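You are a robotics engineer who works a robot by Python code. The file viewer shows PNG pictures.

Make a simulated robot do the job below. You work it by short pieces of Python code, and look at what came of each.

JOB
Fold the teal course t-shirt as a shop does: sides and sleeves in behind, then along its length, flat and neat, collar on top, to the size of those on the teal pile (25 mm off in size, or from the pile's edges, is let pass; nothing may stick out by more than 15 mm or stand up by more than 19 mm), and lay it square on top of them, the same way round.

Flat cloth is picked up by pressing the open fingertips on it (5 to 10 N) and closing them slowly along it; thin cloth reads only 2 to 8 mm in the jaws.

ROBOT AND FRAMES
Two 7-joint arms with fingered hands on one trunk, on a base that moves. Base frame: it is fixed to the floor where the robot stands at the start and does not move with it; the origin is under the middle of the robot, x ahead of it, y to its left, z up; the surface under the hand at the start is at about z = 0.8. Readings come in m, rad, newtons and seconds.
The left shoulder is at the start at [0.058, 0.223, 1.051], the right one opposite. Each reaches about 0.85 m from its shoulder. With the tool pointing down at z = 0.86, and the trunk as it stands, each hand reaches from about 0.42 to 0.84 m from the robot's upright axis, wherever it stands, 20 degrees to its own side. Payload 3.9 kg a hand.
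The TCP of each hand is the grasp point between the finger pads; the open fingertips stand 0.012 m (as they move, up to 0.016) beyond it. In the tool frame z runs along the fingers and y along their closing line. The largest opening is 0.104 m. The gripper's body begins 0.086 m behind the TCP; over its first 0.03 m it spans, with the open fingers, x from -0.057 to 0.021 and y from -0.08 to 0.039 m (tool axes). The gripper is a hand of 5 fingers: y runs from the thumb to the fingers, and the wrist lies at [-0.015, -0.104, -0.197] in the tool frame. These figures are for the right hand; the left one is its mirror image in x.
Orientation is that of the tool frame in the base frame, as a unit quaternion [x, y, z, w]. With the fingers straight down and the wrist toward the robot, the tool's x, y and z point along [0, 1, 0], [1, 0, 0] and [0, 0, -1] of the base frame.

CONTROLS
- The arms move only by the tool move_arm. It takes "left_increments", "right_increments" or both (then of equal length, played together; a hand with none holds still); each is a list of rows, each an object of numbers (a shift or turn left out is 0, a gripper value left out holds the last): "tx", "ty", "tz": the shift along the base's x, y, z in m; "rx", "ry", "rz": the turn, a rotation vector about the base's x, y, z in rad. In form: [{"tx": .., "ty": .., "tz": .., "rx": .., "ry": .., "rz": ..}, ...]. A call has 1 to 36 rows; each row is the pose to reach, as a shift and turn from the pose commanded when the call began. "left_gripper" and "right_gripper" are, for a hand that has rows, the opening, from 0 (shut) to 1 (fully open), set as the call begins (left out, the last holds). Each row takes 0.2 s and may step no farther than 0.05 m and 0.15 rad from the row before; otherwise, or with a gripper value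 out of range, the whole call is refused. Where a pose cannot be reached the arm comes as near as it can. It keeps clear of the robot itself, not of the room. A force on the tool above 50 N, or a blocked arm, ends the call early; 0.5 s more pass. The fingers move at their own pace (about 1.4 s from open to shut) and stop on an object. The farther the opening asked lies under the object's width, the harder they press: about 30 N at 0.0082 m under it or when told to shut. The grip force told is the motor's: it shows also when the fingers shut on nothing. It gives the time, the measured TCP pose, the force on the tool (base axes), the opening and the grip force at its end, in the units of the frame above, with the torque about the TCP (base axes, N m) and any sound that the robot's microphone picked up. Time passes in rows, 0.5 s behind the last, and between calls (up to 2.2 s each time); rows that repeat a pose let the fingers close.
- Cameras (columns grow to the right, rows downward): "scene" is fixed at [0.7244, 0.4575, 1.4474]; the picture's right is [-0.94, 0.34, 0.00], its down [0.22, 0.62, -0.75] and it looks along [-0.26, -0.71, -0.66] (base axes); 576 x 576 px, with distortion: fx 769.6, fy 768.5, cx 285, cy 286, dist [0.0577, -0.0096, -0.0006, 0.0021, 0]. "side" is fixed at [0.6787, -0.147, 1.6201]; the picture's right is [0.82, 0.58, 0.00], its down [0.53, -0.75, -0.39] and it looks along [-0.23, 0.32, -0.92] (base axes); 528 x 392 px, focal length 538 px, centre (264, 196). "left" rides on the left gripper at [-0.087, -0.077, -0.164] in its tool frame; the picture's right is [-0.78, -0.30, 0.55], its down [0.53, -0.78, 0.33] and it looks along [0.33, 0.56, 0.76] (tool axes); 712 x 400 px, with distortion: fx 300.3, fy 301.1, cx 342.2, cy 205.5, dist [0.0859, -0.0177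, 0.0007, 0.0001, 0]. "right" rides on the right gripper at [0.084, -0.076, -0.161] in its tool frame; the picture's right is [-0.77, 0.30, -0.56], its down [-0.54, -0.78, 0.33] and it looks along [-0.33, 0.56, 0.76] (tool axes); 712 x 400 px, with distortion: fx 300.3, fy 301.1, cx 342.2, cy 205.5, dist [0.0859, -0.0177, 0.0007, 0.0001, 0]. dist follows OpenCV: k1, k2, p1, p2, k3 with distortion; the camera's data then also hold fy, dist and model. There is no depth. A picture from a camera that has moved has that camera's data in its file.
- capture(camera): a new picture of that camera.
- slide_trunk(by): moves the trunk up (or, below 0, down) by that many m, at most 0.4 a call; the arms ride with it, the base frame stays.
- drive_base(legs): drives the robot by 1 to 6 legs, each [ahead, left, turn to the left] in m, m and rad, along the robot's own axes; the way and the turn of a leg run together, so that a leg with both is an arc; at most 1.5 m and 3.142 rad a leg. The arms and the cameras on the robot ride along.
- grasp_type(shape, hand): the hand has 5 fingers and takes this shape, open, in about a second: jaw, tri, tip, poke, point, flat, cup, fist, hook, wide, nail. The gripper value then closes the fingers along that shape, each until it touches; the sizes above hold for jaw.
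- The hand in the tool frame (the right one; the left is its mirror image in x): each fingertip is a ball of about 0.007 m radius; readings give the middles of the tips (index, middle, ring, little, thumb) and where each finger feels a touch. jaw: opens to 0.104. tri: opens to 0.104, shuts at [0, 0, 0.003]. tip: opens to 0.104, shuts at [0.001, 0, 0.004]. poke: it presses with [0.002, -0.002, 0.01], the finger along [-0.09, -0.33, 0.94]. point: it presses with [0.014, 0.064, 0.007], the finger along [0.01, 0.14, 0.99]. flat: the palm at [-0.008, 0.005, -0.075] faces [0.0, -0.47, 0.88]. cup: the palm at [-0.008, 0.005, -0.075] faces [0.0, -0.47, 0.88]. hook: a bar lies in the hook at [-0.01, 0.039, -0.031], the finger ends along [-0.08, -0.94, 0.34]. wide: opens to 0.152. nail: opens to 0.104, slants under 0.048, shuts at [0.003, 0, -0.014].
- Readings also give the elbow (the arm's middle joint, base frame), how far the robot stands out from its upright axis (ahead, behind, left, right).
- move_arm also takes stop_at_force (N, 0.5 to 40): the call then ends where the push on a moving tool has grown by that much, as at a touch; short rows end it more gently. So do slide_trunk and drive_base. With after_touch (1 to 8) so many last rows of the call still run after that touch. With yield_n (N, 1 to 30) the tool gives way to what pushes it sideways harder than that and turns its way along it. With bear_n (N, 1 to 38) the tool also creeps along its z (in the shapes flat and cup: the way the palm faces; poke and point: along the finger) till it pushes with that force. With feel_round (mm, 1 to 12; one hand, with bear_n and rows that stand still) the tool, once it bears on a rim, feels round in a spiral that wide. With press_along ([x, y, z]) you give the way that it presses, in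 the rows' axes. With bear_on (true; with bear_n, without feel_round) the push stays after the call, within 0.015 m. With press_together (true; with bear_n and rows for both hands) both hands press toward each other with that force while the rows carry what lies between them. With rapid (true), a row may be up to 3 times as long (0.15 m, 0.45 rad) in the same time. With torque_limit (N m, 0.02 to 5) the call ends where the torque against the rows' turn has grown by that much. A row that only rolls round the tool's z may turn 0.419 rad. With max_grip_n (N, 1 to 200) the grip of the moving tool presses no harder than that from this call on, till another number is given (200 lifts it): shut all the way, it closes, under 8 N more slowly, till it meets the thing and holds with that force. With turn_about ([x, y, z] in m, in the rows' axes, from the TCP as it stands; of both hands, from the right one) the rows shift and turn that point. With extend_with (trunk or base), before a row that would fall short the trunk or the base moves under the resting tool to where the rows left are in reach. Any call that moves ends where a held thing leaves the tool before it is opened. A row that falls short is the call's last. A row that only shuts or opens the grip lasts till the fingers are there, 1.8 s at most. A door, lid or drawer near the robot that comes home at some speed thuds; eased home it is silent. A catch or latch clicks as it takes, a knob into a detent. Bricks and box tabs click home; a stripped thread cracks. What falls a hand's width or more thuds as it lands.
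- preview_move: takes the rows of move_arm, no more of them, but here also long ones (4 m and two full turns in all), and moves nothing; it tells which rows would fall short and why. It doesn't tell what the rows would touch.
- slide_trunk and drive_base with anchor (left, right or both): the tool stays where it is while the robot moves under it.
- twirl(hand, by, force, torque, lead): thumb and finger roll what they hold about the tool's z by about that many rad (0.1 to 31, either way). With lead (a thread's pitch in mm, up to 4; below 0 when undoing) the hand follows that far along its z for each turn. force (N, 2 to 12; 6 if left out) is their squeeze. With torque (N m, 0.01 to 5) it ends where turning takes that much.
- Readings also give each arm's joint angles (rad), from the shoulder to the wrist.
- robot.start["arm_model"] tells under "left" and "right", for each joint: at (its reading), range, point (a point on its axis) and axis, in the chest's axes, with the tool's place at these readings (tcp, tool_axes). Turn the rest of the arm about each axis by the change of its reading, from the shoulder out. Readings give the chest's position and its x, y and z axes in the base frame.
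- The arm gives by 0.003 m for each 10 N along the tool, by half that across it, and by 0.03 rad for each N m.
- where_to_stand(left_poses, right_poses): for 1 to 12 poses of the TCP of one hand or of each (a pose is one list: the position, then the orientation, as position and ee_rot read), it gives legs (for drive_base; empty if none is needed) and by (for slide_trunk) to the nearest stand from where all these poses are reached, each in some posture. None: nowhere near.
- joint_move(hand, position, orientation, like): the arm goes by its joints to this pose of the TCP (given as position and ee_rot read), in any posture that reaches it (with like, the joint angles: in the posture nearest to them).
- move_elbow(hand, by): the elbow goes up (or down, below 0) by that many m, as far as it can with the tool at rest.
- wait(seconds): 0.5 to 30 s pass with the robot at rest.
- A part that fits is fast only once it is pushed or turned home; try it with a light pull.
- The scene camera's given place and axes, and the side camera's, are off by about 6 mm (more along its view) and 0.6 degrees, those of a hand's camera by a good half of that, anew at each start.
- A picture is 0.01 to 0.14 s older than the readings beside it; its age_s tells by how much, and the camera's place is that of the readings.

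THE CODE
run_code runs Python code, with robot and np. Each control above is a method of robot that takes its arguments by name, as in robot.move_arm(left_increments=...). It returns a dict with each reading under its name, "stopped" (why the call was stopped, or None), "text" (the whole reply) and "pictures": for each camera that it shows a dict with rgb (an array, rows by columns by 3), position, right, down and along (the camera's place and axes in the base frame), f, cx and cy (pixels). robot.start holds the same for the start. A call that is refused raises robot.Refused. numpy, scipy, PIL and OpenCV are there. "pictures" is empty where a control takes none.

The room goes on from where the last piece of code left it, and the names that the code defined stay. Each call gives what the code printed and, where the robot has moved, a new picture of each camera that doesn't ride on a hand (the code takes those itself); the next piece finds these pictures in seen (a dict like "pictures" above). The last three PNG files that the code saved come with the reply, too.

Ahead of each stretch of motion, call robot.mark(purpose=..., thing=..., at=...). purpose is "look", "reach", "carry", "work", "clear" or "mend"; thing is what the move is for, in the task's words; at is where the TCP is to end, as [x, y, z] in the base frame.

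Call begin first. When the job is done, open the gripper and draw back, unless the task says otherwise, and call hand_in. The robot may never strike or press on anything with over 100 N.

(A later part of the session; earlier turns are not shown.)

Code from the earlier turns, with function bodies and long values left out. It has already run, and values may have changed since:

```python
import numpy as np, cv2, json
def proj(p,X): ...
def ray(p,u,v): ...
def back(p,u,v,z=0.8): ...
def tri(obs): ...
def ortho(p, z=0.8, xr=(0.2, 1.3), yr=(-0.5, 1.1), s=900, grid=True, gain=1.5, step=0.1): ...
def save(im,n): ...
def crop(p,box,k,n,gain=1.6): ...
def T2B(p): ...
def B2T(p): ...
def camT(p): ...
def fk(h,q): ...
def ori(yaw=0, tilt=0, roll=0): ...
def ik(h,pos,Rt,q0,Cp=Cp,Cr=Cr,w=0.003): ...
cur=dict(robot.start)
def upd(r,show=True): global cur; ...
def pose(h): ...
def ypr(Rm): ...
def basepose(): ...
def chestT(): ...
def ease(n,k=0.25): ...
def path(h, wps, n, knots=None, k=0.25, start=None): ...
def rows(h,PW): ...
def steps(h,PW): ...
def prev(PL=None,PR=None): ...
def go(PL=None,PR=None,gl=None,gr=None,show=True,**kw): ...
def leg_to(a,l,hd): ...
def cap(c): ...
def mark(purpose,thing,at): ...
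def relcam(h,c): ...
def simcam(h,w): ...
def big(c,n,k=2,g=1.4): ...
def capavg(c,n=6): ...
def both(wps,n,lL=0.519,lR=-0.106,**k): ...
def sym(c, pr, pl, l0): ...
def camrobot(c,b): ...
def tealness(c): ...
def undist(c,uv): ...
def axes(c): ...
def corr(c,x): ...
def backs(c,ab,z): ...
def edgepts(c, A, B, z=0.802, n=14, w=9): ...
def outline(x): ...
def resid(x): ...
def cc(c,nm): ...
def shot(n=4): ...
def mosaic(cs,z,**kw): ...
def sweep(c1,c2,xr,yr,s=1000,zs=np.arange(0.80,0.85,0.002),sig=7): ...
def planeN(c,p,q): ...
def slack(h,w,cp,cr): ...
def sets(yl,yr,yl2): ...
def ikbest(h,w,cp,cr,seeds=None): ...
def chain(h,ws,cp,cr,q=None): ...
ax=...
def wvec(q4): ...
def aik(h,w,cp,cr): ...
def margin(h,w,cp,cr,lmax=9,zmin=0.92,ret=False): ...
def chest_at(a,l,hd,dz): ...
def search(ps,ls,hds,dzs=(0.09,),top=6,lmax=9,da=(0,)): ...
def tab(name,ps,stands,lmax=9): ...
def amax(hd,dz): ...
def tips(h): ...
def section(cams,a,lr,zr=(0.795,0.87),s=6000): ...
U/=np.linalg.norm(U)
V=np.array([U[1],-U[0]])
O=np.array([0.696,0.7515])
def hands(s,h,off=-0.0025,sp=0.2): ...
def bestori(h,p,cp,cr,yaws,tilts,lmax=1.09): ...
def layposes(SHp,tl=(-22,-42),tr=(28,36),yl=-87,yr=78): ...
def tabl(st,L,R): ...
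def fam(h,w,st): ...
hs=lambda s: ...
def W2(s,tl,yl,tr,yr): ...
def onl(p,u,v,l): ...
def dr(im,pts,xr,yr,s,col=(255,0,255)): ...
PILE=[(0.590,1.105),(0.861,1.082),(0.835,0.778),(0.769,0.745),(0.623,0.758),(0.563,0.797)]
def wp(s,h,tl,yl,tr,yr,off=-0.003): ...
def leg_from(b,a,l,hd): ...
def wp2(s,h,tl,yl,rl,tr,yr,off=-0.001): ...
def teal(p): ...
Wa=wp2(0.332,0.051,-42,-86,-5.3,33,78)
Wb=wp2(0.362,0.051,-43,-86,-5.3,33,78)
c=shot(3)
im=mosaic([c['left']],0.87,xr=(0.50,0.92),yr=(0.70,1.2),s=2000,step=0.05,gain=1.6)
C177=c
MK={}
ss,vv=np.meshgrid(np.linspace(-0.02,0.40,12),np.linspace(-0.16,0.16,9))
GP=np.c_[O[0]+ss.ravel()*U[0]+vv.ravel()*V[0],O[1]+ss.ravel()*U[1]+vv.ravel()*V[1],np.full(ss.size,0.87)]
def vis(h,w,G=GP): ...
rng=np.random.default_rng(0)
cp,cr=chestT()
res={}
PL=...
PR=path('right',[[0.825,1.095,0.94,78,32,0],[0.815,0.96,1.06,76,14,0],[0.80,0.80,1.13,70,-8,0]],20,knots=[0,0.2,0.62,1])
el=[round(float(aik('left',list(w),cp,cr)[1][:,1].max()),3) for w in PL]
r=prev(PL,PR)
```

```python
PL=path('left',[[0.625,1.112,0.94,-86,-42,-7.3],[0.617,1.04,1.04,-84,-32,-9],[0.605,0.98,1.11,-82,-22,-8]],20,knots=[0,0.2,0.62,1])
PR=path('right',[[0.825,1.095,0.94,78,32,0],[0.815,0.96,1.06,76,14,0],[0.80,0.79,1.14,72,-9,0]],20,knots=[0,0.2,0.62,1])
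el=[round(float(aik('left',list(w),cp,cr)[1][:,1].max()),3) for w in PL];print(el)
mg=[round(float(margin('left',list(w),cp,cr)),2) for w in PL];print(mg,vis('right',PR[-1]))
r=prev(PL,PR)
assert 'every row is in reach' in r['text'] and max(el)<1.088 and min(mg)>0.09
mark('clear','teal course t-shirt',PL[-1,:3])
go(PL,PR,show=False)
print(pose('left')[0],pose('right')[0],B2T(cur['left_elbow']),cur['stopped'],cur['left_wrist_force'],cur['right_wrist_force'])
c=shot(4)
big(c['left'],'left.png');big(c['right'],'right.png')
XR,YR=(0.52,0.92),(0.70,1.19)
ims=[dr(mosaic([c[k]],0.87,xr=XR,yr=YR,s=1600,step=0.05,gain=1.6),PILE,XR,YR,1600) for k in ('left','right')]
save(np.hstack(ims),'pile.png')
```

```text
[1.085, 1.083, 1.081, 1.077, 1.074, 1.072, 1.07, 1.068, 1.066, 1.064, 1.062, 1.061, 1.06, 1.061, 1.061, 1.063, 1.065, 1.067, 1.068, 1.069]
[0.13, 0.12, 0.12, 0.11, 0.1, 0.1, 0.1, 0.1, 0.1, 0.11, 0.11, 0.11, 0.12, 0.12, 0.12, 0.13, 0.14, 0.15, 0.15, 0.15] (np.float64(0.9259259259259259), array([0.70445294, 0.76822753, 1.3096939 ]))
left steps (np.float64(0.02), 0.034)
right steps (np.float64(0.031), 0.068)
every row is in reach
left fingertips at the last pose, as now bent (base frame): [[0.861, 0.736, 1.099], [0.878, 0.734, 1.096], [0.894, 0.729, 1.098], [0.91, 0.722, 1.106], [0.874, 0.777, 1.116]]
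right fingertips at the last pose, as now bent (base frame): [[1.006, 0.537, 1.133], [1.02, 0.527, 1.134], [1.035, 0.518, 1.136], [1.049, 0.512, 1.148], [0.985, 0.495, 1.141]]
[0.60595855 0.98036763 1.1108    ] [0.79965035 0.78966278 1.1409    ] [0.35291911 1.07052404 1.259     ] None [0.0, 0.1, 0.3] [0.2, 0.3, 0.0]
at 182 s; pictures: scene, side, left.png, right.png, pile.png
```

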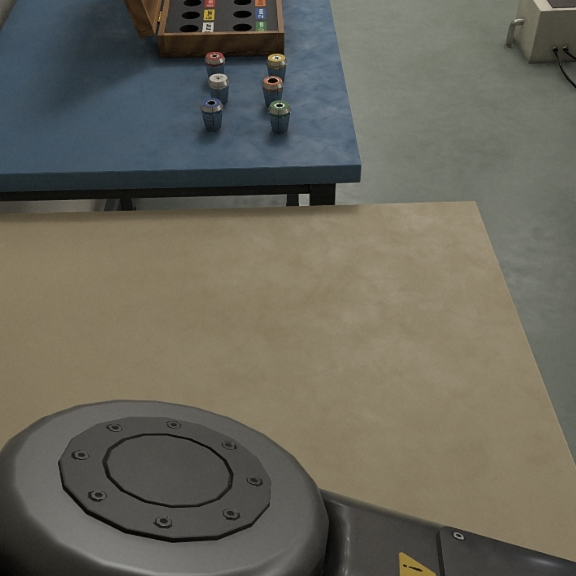

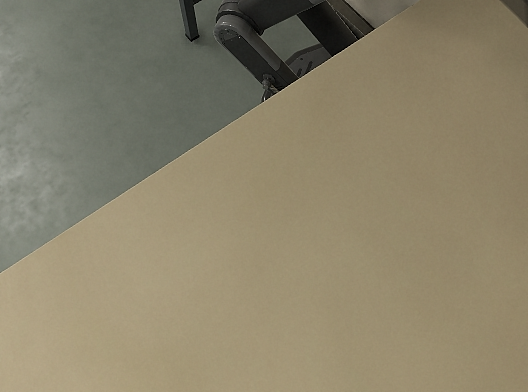

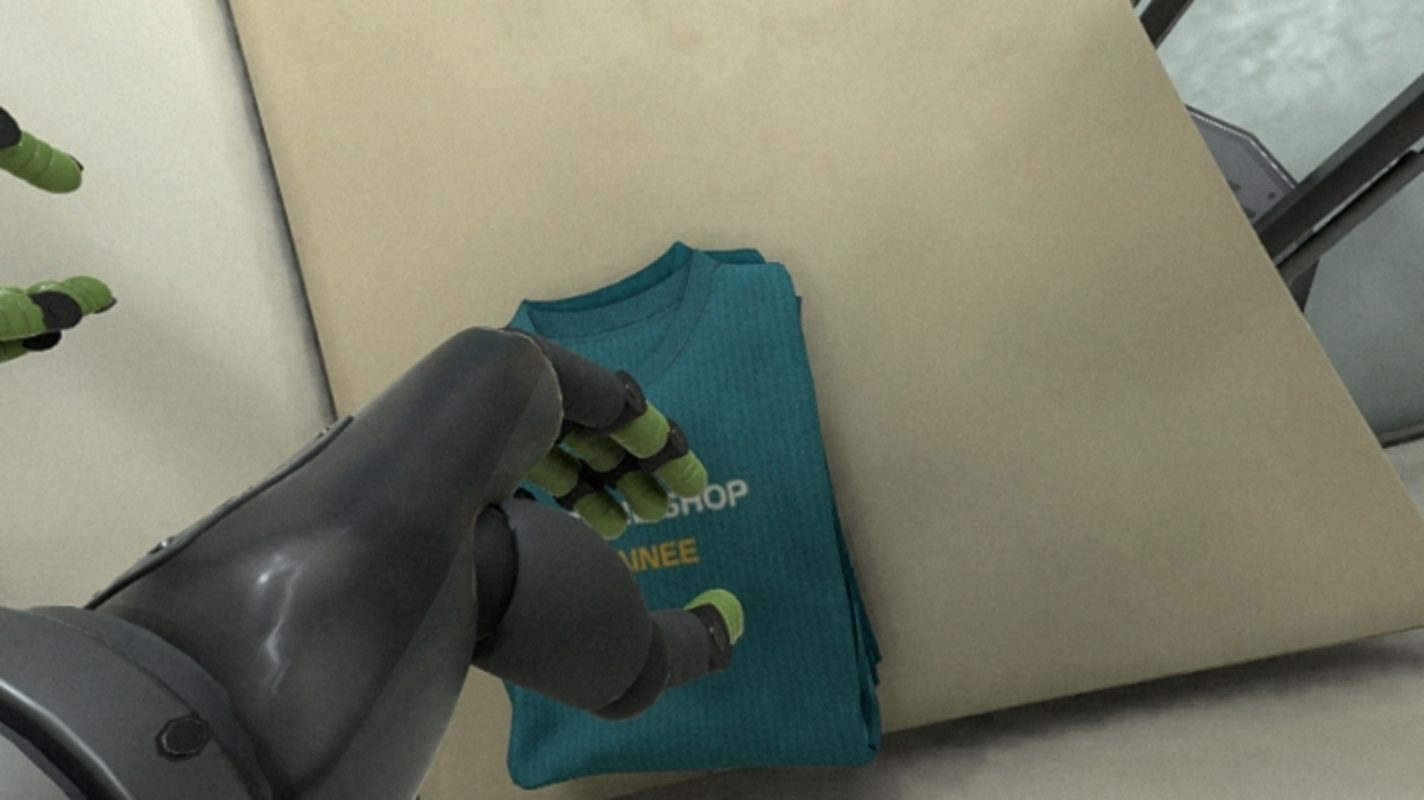

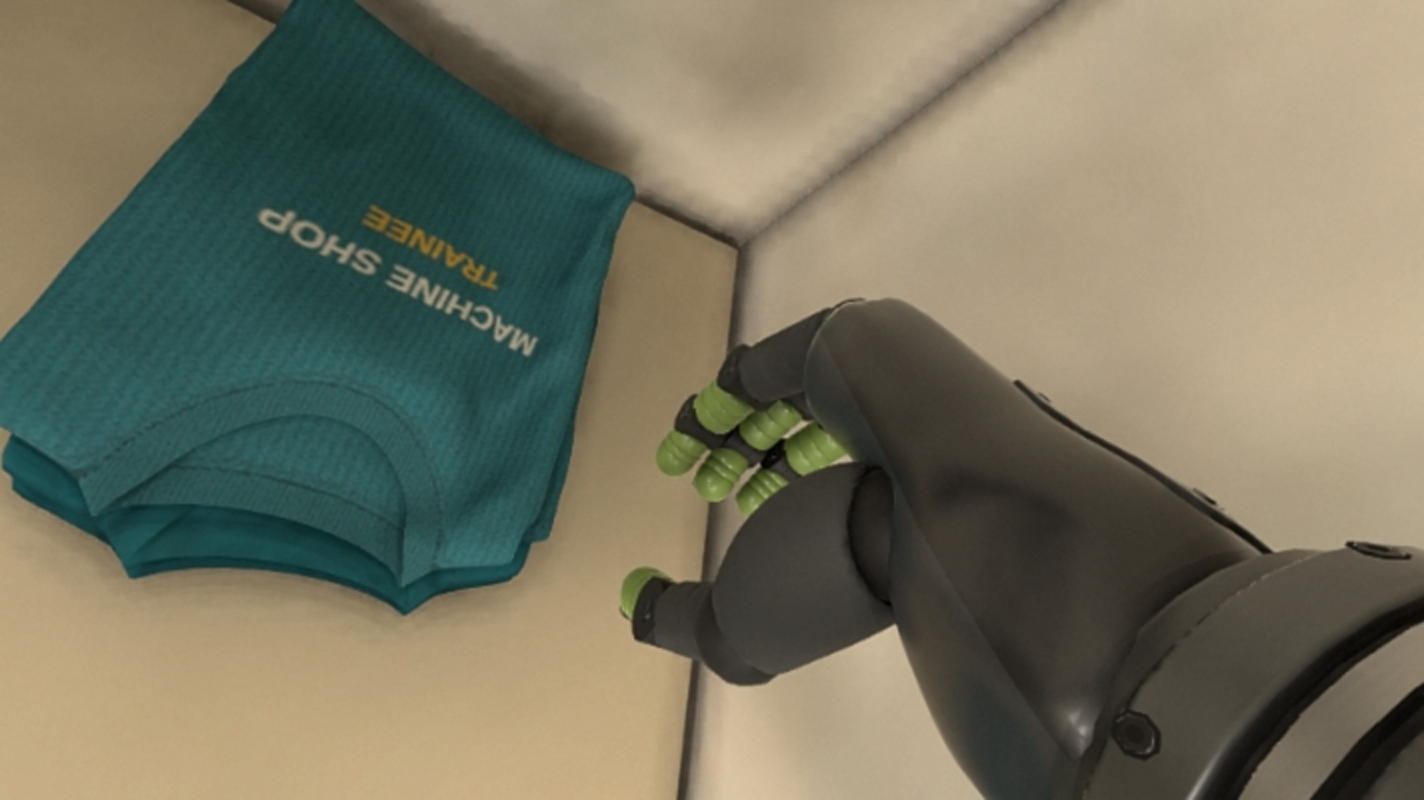

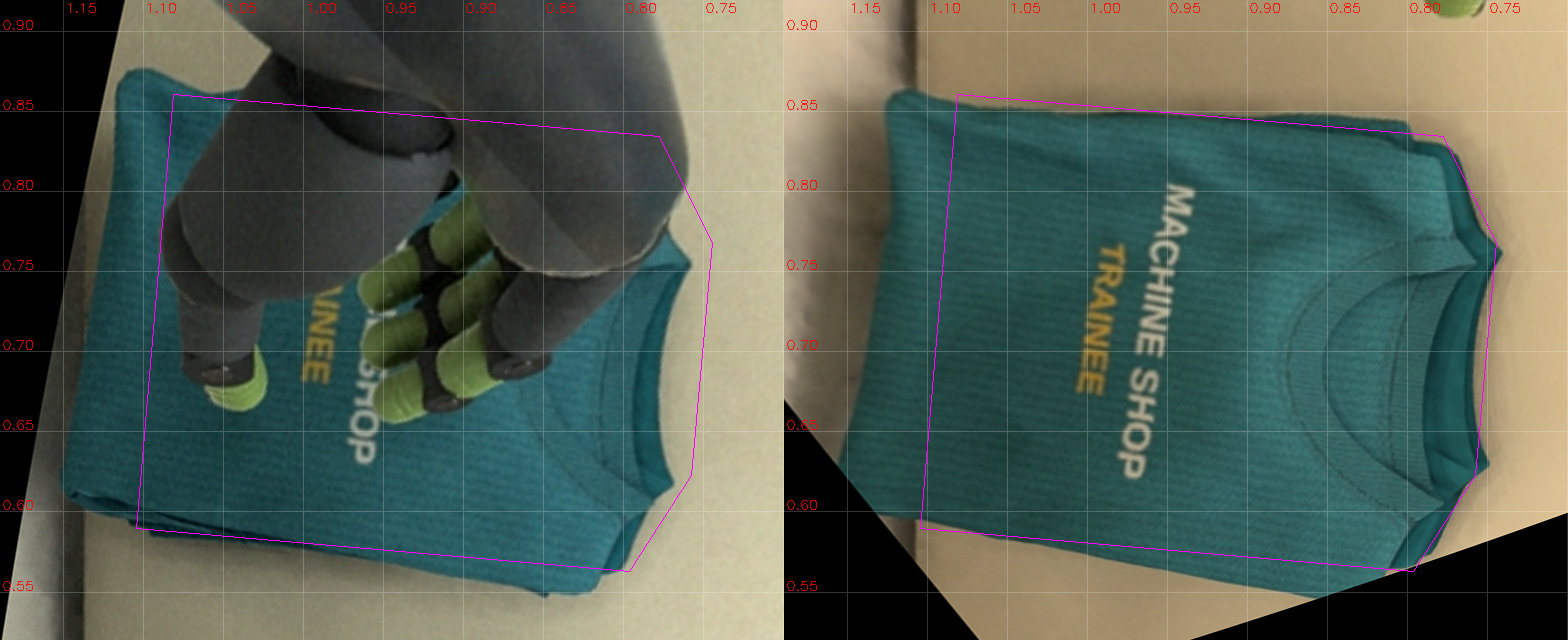

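```python
C182=c
crop(c['left'],(240,110,450,400),4,'l.png',1.8)
crop(c['right'],(0,0,330,320),4,'r.png',1.8)
print(c['left']['position'],c['right']['position'])
```

```text
[0.54600217 0.97521696 1.30184177] [0.70418568 0.76529316 1.31444012]
at 182 s; pictures: l.png, r.png
```

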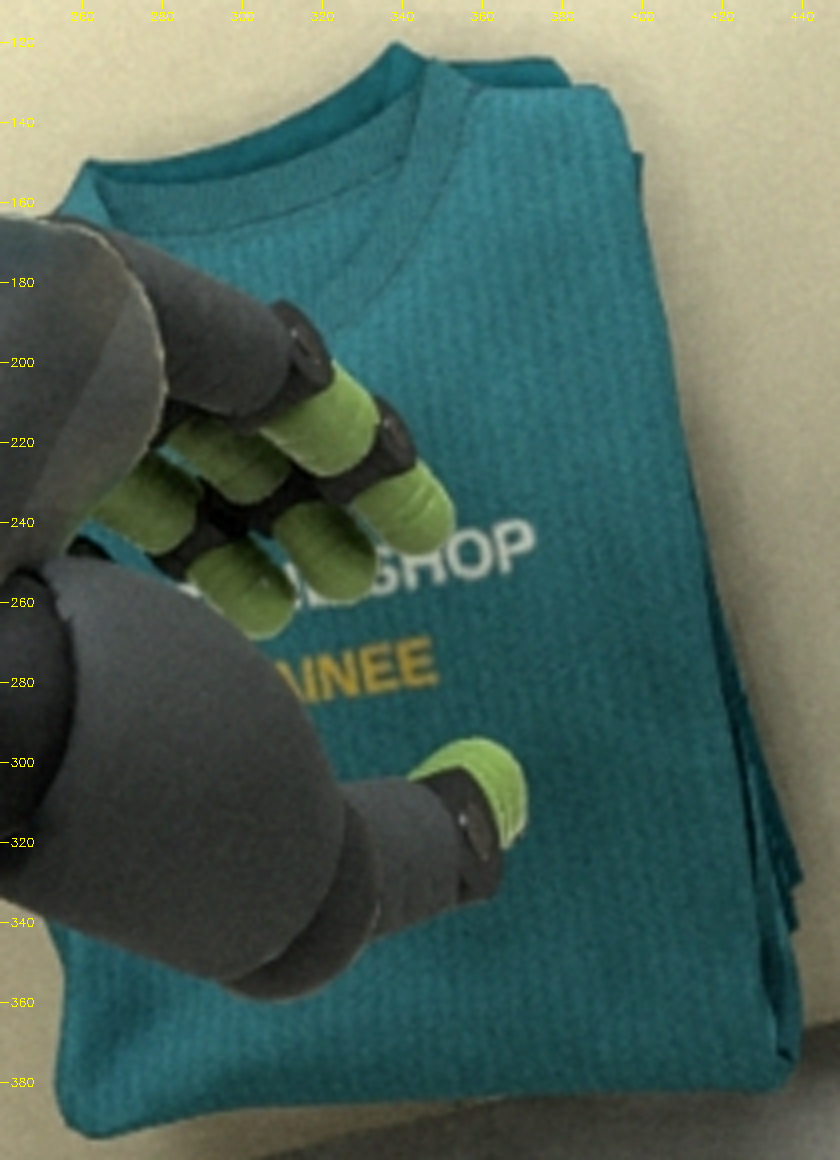

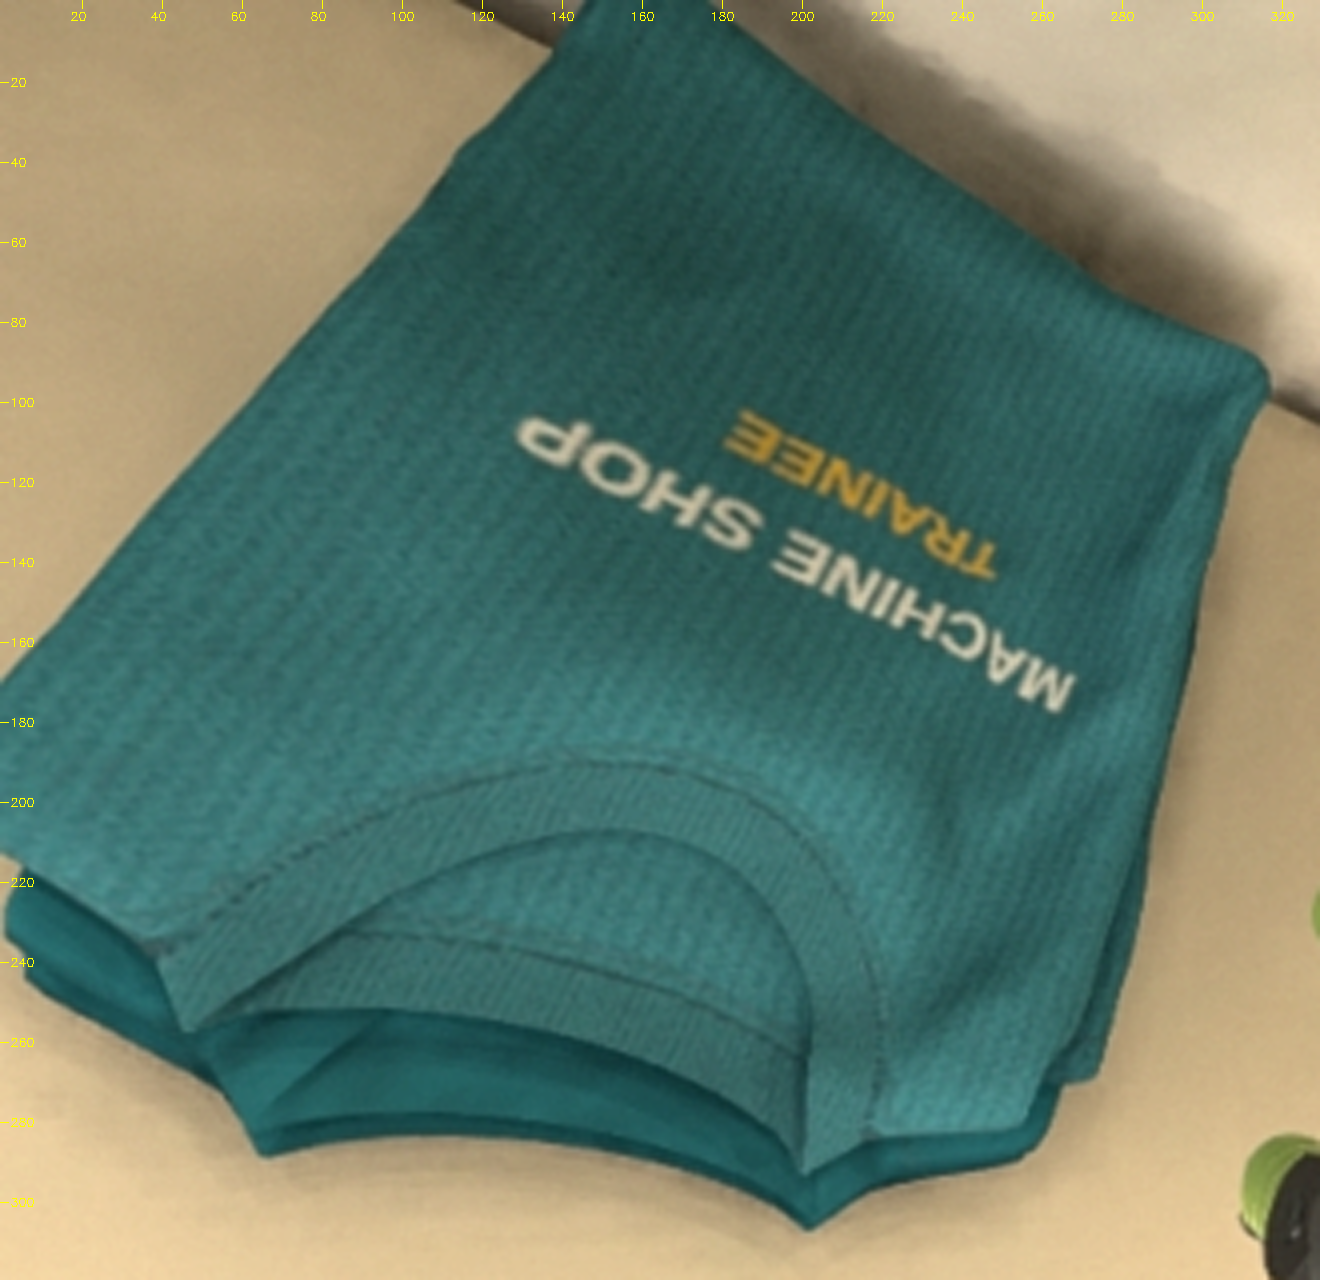

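```python
Lc,Rc=c['left'],c['right']
def sv(X): d=np.array(X[:2])-O; return round(float(d@U),3),round(float(d@V),3),round(float(X[2]),3)
for nm,l_,r_ in [('near collar tip',(347,124),(46.5,257.5)),('far collar tip',(261.5,150),(201,293)),('pile near tip',(338.5,120),(65,289)),('P',(373.5,245),(128.5,108)),('E top',(346.5,269.5),(180.5,111.5)),('E bot',(349,279),(185,102.5)),('far fold corner',(257,390),(314,90)),('near neck seam',(359,132),(39,239)),('pile near shoulder',(378,124.5),(6,243))]:
    X,e=tri([(Lc,*l_),(Rc,*r_)]);print(nm,np.round(X,3),sv(X),e)
print('pile',[sv(list(p)+[0.85]) for p in PILE])
Zm,Q=sweep(C177['left'],Rc,(0.56,0.88),(0.84,1.14),zs=np.arange(0.85,0.92,0.002),sig=8)
Zm2,Q2=sweep(Lc,Rc,(0.54,0.88),(0.74,1.16),zs=np.arange(0.83,0.92,0.002),sig=8)
import matplotlib; matplotlib.use('Agg'); import matplotlib.pyplot as plt
f,ax=plt.subplots(1,2,figsize=(15,6))
for a_,Z_,Q_,ex in ((ax[0],Zm,Q,(1.14,0.84,0.56,0.88)),(ax[1],Zm2,Q2,(1.16,0.74,0.54,0.88))):
    im=a_.imshow(np.where(Q_>0.5,Z_,np.nan),extent=ex,vmin=0.84,vmax=0.91,cmap='turbo');plt.colorbar(im,ax=a_)
plt.tight_layout();plt.savefig('h.png')
```

```text
near collar tip [0.606 0.779 0.867] (0.019, -0.092, 0.867) [array([ 0.4, -0.8]), array([ 1.6, -0.5])]
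far collar tip [0.757 0.757 0.867] (0.011, 0.06, 0.867) [array([-0.1,  0.2]), array([-0.4,  0.2])]
pile near tip [0.623 0.748 0.827] (-0.01, -0.072, 0.827) [array([ 0.3, -0.6]), array([ 1.2, -0.4])]
P [0.625 0.965 0.885] (0.206, -0.088, 0.885) [array([ 1. , -1.7]), array([ 2.5, -0.6])]
E top [0.675 0.985 0.883] (0.231, -0.04, 0.883) [array([ 0.6, -1. ]), array([ 1.2, -0.4])]
E bot [0.677 0.999 0.885] (0.245, -0.04, 0.885) [array([ 0.3, -0.5]), array([ 0.6, -0.2])]
far fold corner [0.845 1.097 0.905] (0.357, 0.12, 0.905) [array([ 0.9, -1.2]), array([ 0.8, -0.5])]
near neck seam [0.593 0.796 0.862] (0.036, -0.106, 0.862) [array([ 0.4, -0.8]), array([ 1.7, -0.5])]
pile near shoulder [0.564 0.789 0.838] (0.026, -0.134, 0.838) [array([ 0.2, -0.4]), array([ 0.8, -0.2])]
pile [(0.343, -0.135, 0.85), (0.343, 0.137, 0.85), (0.038, 0.136, 0.85), (-0.0, 0.073, 0.85), (0.0, -0.073, 0.85), (0.034, -0.136, 0.85)]
Traceback (most recent call last):
  File "code100", line 8, in <module>
    import matplotlib; matplotlib.use('Agg'); import matplotlib.pyplot as plt
    ^^^^^^^^^^^^^^^^^
ModuleNotFoundError: No module named 'matplotlib'
at 182 s; pictures: none, as the robot has not moved
```

```python
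def hmap(Z_,Q_,xr,yr,lo=0.84,hi=0.91,k=2,thr=0.5):
    im=cv2.applyColorMap(np.clip((Z_-lo)/(hi-lo)*255,0,255).astype(np.uint8),cv2.COLORMAP_TURBO)[...,::-1].copy(); im[Q_<thr]=40
    im=cv2.resize(im,None,fx=k,fy=k,interpolation=cv2.INTER_NEAREST)
    for i in range(10,Z_.shape[0],20):
        for j in range(10,Z_.shape[1],25):
            if Q_[i,j]>thr: cv2.putText(im,str(int(round(Z_[i,j]*1000))),(j*k-14,i*k+4),0,0.4,(0,0,0),1)
    for x in np.arange(np.ceil(xr[0]/0.05)*0.05,xr[1],0.05): cv2.putText(im,f'{x:.2f}',(0,int((xr[1]-x)*1000*k)+4),0,0.4,(255,255,255),1)
    for y in np.arange(np.ceil(yr[0]/0.05)*0.05,yr[1],0.05): cv2.putText(im,f'{y:.2f}',(int((yr[1]-y)*1000*k)-14,10),0,0.4,(255,255,255),1)
    return dr(im,PILE,xr,yr,1000*k)
XR,YR=(0.53,0.89),(0.74,1.17)
Zm,Q=sweep(C177['left'],Rc,XR,YR,zs=np.arange(0.85,0.92,0.002),sig=8)
Zm2,Q2=sweep(Lc,Rc,XR,YR,zs=np.arange(0.83,0.92,0.002),sig=8)
save(np.hstack([hmap(Zm,Q,XR,YR),hmap(Zm2,Q2,XR,YR)]),'h.png')
ims=[dr(mosaic([c[k]],0.885,xr=XR,yr=YR,s=2000,step=0.05,gain=1.9),PILE,XR,YR,2000) for k in ('left','right')]
save(np.hstack(ims),'pile.png')
```

```text
at 182 s; pictures: h.png, pile.png
```

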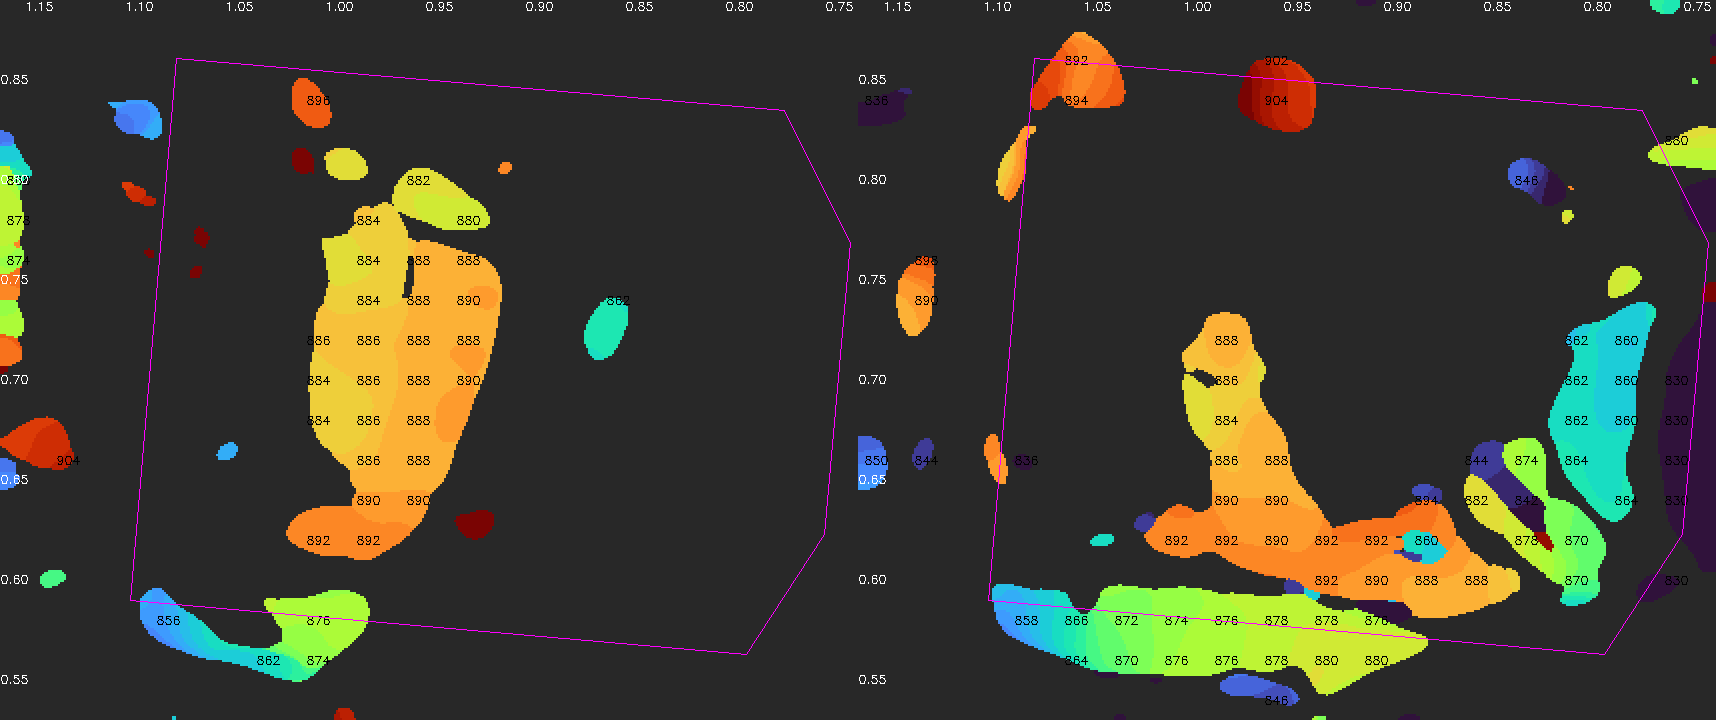

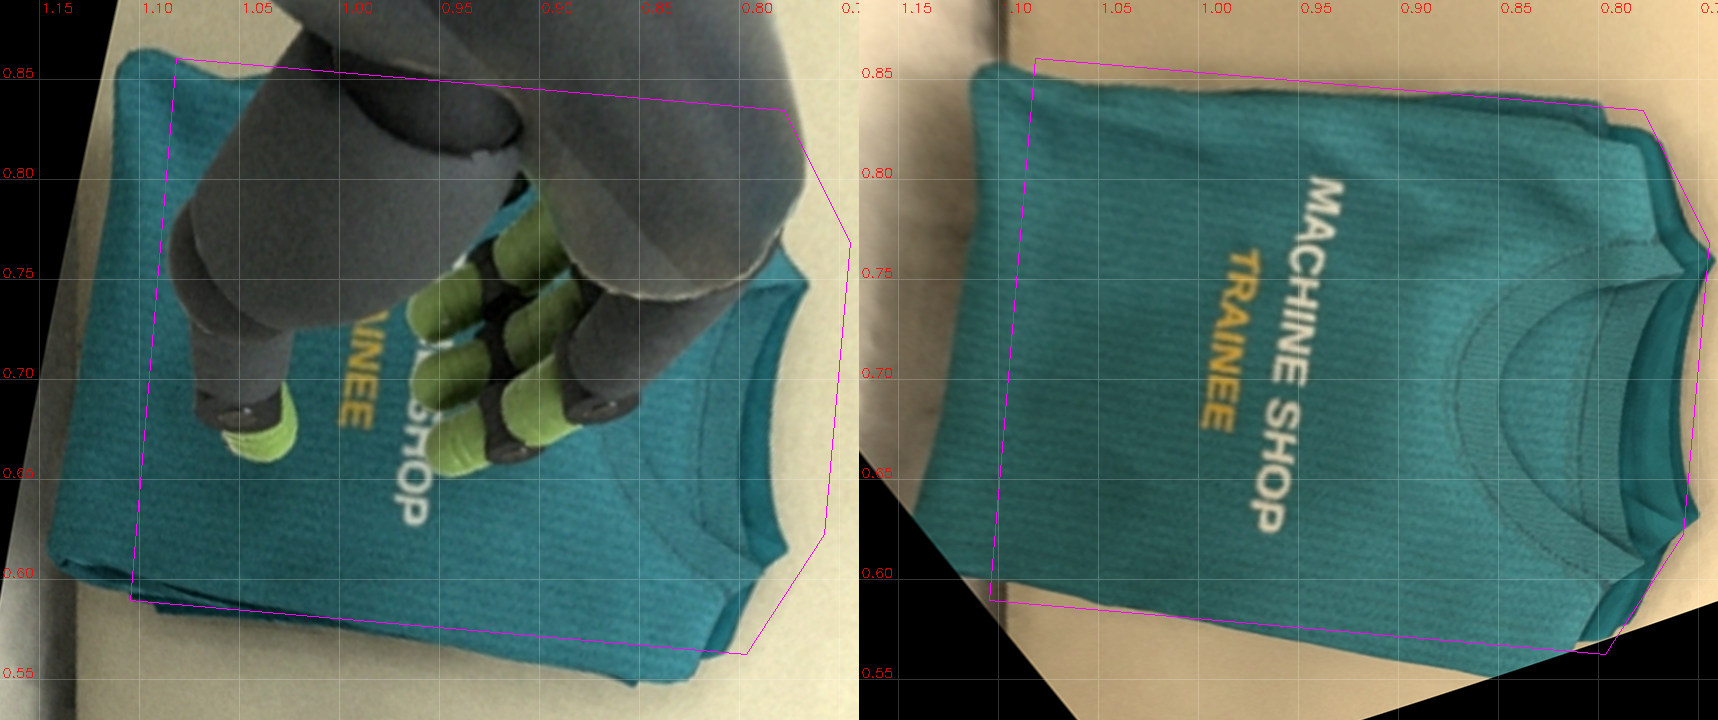

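```python
def P3(s,v,z): return np.r_[O+U*s+V*v,z]
G2=np.array([P3(0.06,0.148,0.86),P3(0.04,0.12,0.87),P3(0.36,0.125,0.9),P3(0.15,0.14,0.88),P3(0.02,0.0,0.86),P3(0.06,-0.15,0.87),P3(0.38,-0.12,0.89),P3(0.04,0.14,0.81),P3(0.2,0,0.89)])
out=[]
for i in range(40000):
    w=rng.uniform([0.84,0.62,0.85,10,0,-10],[0.97,0.80,0.98,80,45,10]); v,p=vis('right',w,G2)
    if v<0.85: continue
    if vis('right',w,G2[:4])[0]<1: continue
    m=margin('right',list(w),cp,cr)
    if m<0.15: continue
    d=G2[0]-p; elv=np.degrees(np.arctan2(-d[2],np.hypot(*d[:2]))); az=np.degrees(np.arctan2(d[0],d[1]))
    out.append((round(elv+0.5*abs(az)+60*np.linalg.norm(d),1),round(v,2),round(float(m),2),np.round(w,2).tolist(),np.round(p,2).tolist(),round(elv),round(az)))
out.sort(key=lambda x:x[0])
for o in out[:12]: print(o)
# reach of the stroke itself
for tl in (-25,-15,-5,5,15):
    print(tl,[round(float(margin('right',[a_,0.835,0.885,yw,tl,0],cp,cr)),2) for a_ in (0.83,0.80,0.77) for yw in (-5,10)])
```

```text
(np.float64(48.6), np.float64(0.89), 0.23, [0.85, 0.67, 0.89, 76.07, 39.51, 4.97], [0.75, 0.52, 0.97], 20, 20)
(np.float64(50.5), np.float64(0.89), 0.24, [0.86, 0.71, 0.9, 79.02, 42.4, 2.05], [0.76, 0.56, 0.97], 23, 21)
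(np.float64(50.6), np.float64(0.89), 0.32, [0.84, 0.63, 0.91, 76.53, 44.84, -0.8], [0.72, 0.49, 0.97], 18, 22)
(np.float64(50.6), np.float64(0.89), 0.25, [0.85, 0.68, 0.89, 74.23, 39.58, 8.44], [0.75, 0.54, 0.97], 22, 21)
(np.float64(51.5), np.float64(0.89), 0.23, [0.85, 0.69, 0.88, 76.71, 34.35, 9.21], [0.75, 0.55, 0.98], 24, 21)
(np.float64(51.5), np.float64(0.89), 0.33, [0.85, 0.7, 0.89, 76.18, 41.22, 3.32], [0.74, 0.56, 0.97], 22, 25)
(np.float64(51.7), np.float64(0.89), 0.25, [0.85, 0.66, 0.91, 79.03, 41.3, 3.29], [0.74, 0.52, 0.98], 22, 20)
(np.float64(51.7), np.float64(0.89), 0.21, [0.84, 0.7, 0.91, 79.04, 44.13, 9.09], [0.75, 0.54, 0.98], 24, 20)
(np.float64(51.8), np.float64(0.89), 0.23, [0.85, 0.69, 0.89, 77.2, 36.77, 8.96], [0.75, 0.55, 0.98], 24, 21)
(np.float64(51.9), np.float64(0.89), 0.33, [0.85, 0.64, 0.91, 68.89, 42.35, 6.11], [0.73, 0.5, 0.98], 20, 22)
(np.float64(51.9), np.float64(0.89), 0.33, [0.84, 0.64, 0.9, 72.62, 39.92, 4.57], [0.73, 0.51, 0.98], 20, 23)
(np.float64(52.8), np.float64(0.89), 0.21, [0.85, 0.68, 0.91, 76.74, 40.43, 10.0], [0.75, 0.53, 0.99], 24, 19)
-25 [0.38, 0.37, 0.48, 0.47, 0.56, 0.56]
-15 [0.5, 0.5, 0.58, 0.58, 0.65, 0.65]
-5 [0.59, 0.6, 0.66, 0.67, 0.7, 0.73]
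5 [0.65, 0.67, 0.71, 0.74, 0.65, 0.72]
15 [0.7, 0.73, 0.63, 0.74, 0.57, 0.63]
at 182 s; pictures: none, as the robot has not moved
```

```python
PR=path('right',[[0.83,0.73,1.04,73,14,2],[0.86,0.70,0.915,74,38,4]],14)
print([round(float(margin('right',list(w),cp,cr)),2) for w in PR],vis('right',PR[-1],G2))
r=prev(None,PR)
assert 'every row is in reach' in r['text']
mark('mend','teal course t-shirt',PR[-1,:3])
go(None,PR,show=False)
print(pose('right')[0],B2T(cur['right_elbow']),cur['stopped'])
c=shot(6); C185=c
big(c['right'],'right.png')
print(proj(c['right'],G2).round(0).tolist())
crop(c['right'],(0,40,360,330),4,'r.png',1.9)
```

```text
[0.48, 0.49, 0.52, 0.53, 0.54, 0.55, 0.54, 0.53, 0.51, 0.48, 0.44, 0.4, 0.36, 0.35] (np.float64(0.8888888888888888), array([0.7454444 , 0.56459151, 0.99831181]))
right steps (np.float64(0.023), 0.075)
every row is in reach
right fingertips at the last pose, as now bent (base frame): [[1.035, 0.432, 0.926], [1.05, 0.423, 0.925], [1.064, 0.413, 0.928], [1.074, 0.399, 0.937], [1.02, 0.397, 0.897]]
[0.85916276 0.69974481 0.9141    ] [0.53331936 0.44169611 1.055     ] None
[[265.0, 227.0], [241.0, 218.0], [260.0, 108.0], [265.0, 169.0], [26.0, 165.0], [300642.0, -29.0], [81.0, -2.0], [229.0, 277.0], [145.0, 77.0]]
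at 185 s; pictures: scene, side, right.png, r.png
```

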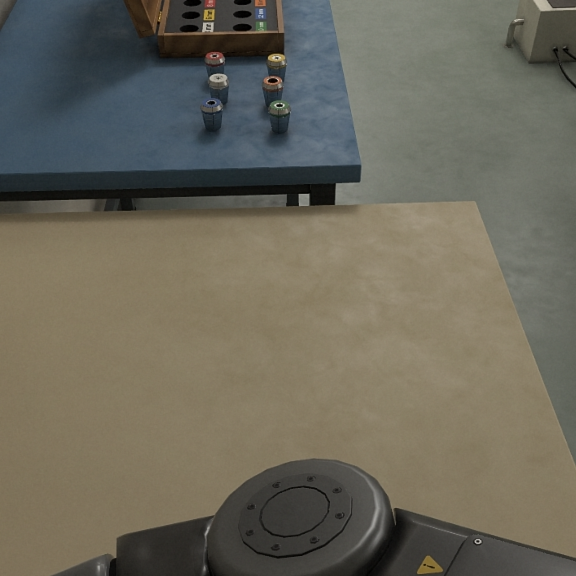

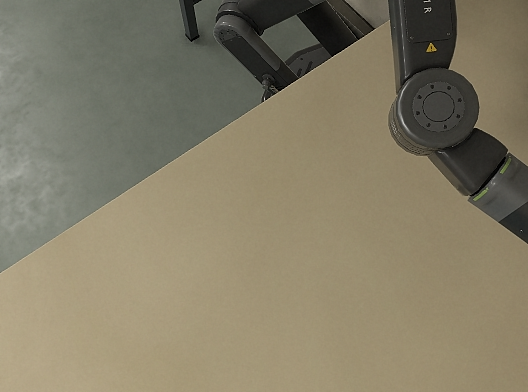

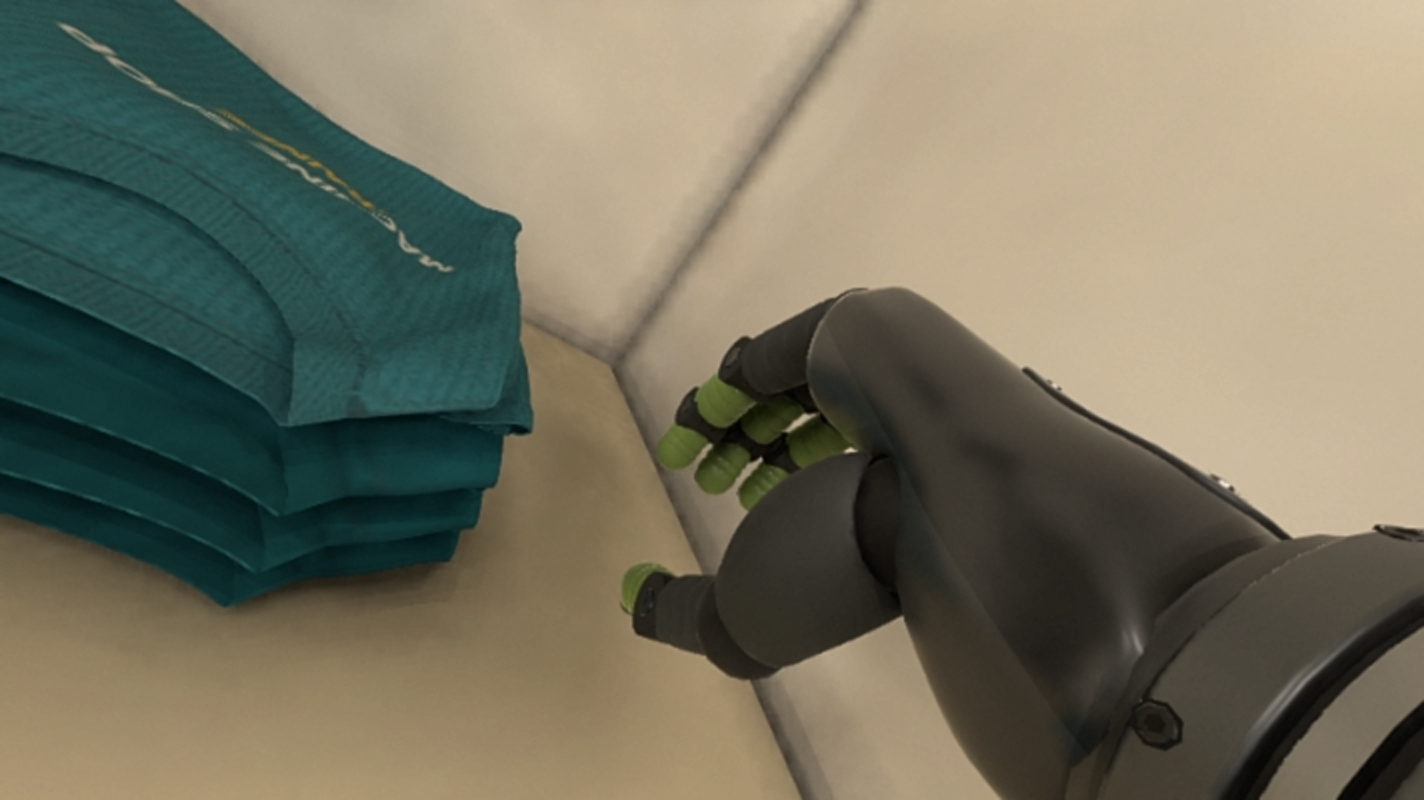

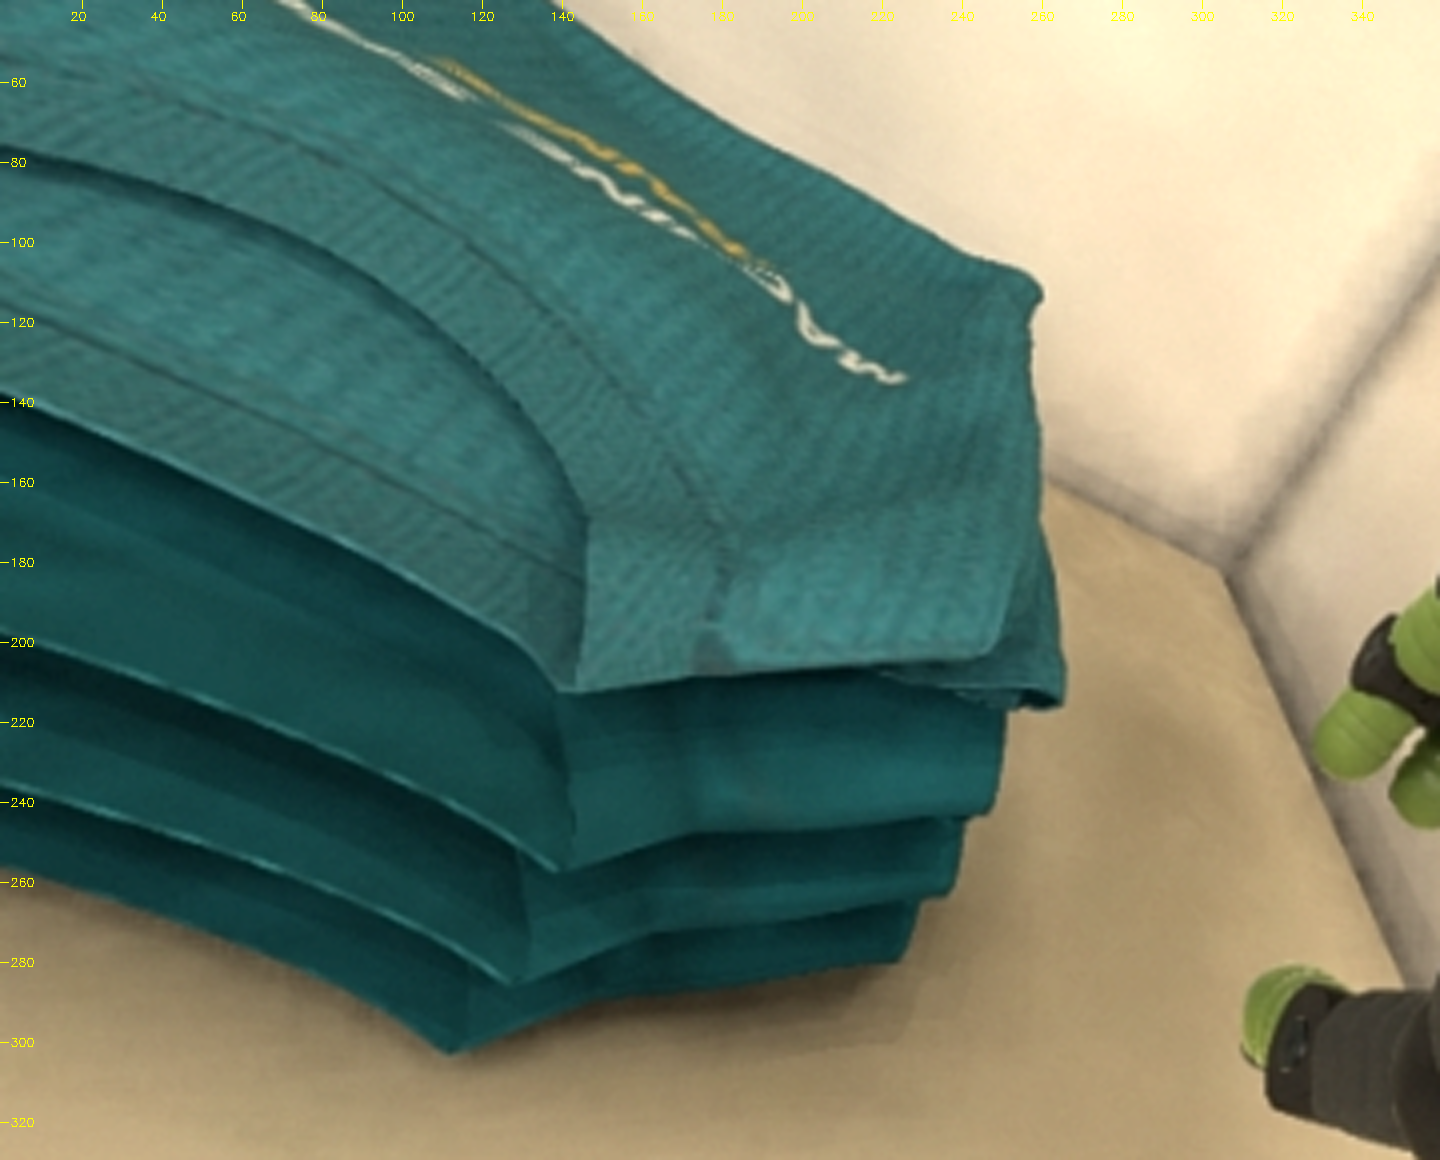

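```python
R2=C185['right']
for nm,a_,b_ in [('hem far corner',(265.5,213),(273.5,268)),('top far shoulder',(246,203),(255.5,280)),('far collar tip',(140,211.5),(201,293)),('pile1 far tip',(139,257),(202,306.5)),('pile1 far shoulder',(247,243),(258,287)),('far fold corner',(259,112),(316,93)),('M',(225,134),(267.5,168)),('neck seam',(178,208),(217,283))]:
    X,e=tri([(R2,*a_),(Rc,*b_)]);print(nm,np.round(X,3),sv(X),e)
crop(R2,(200,90,290,250),8,'r.png',2.2)
crop(Rc,(220,70,330,310),5,'r2.png',2.2)
Z3,Q3=sweep(R2,Rc,XR,YR,zs=np.arange(0.84,0.92,0.001),sig=8)
save(hmap(Z3,Q3,XR,YR,thr=0.4),'h.png')
```

```text
hem far corner [0.843 0.802 0.872] (0.063, 0.142, 0.872) [array([0.1, 0. ]), array([-0.1, -0. ])]
top far shoulder [0.817 0.782 0.884] (0.04, 0.118, 0.884) [array([1. , 0.3]), array([-0.6, -0.2])]
far collar tip [0.756 0.757 0.863] (0.011, 0.059, 0.863) [array([3.1, 0.7]), array([-1.5, -0.1])]
pile1 far tip [0.765 0.74  0.842] (-0.005, 0.07, 0.842) [array([0.9, 0.1]), array([-0.5,  0. ])]
pile1 far shoulder [0.832 0.773 0.854] (0.033, 0.133, 0.854) [array([-0.7, -0.2]), array([0.3, 0.2])]
far fold corner [0.853 1.102 0.892] (0.362, 0.127, 0.892) [array([-0.3, -0.1]), array([0.3, 0.1])]
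M [0.802 0.948 0.877] (0.205, 0.089, 0.877) [array([-0.1, -0. ]), array([0., 0.])]
neck seam [0.773 0.772 0.865] (0.027, 0.075, 0.865) [array([-0.6, -0.1]), array([0.2, 0.1])]
at 185 s; pictures: r.png, r2.png, h.png
```

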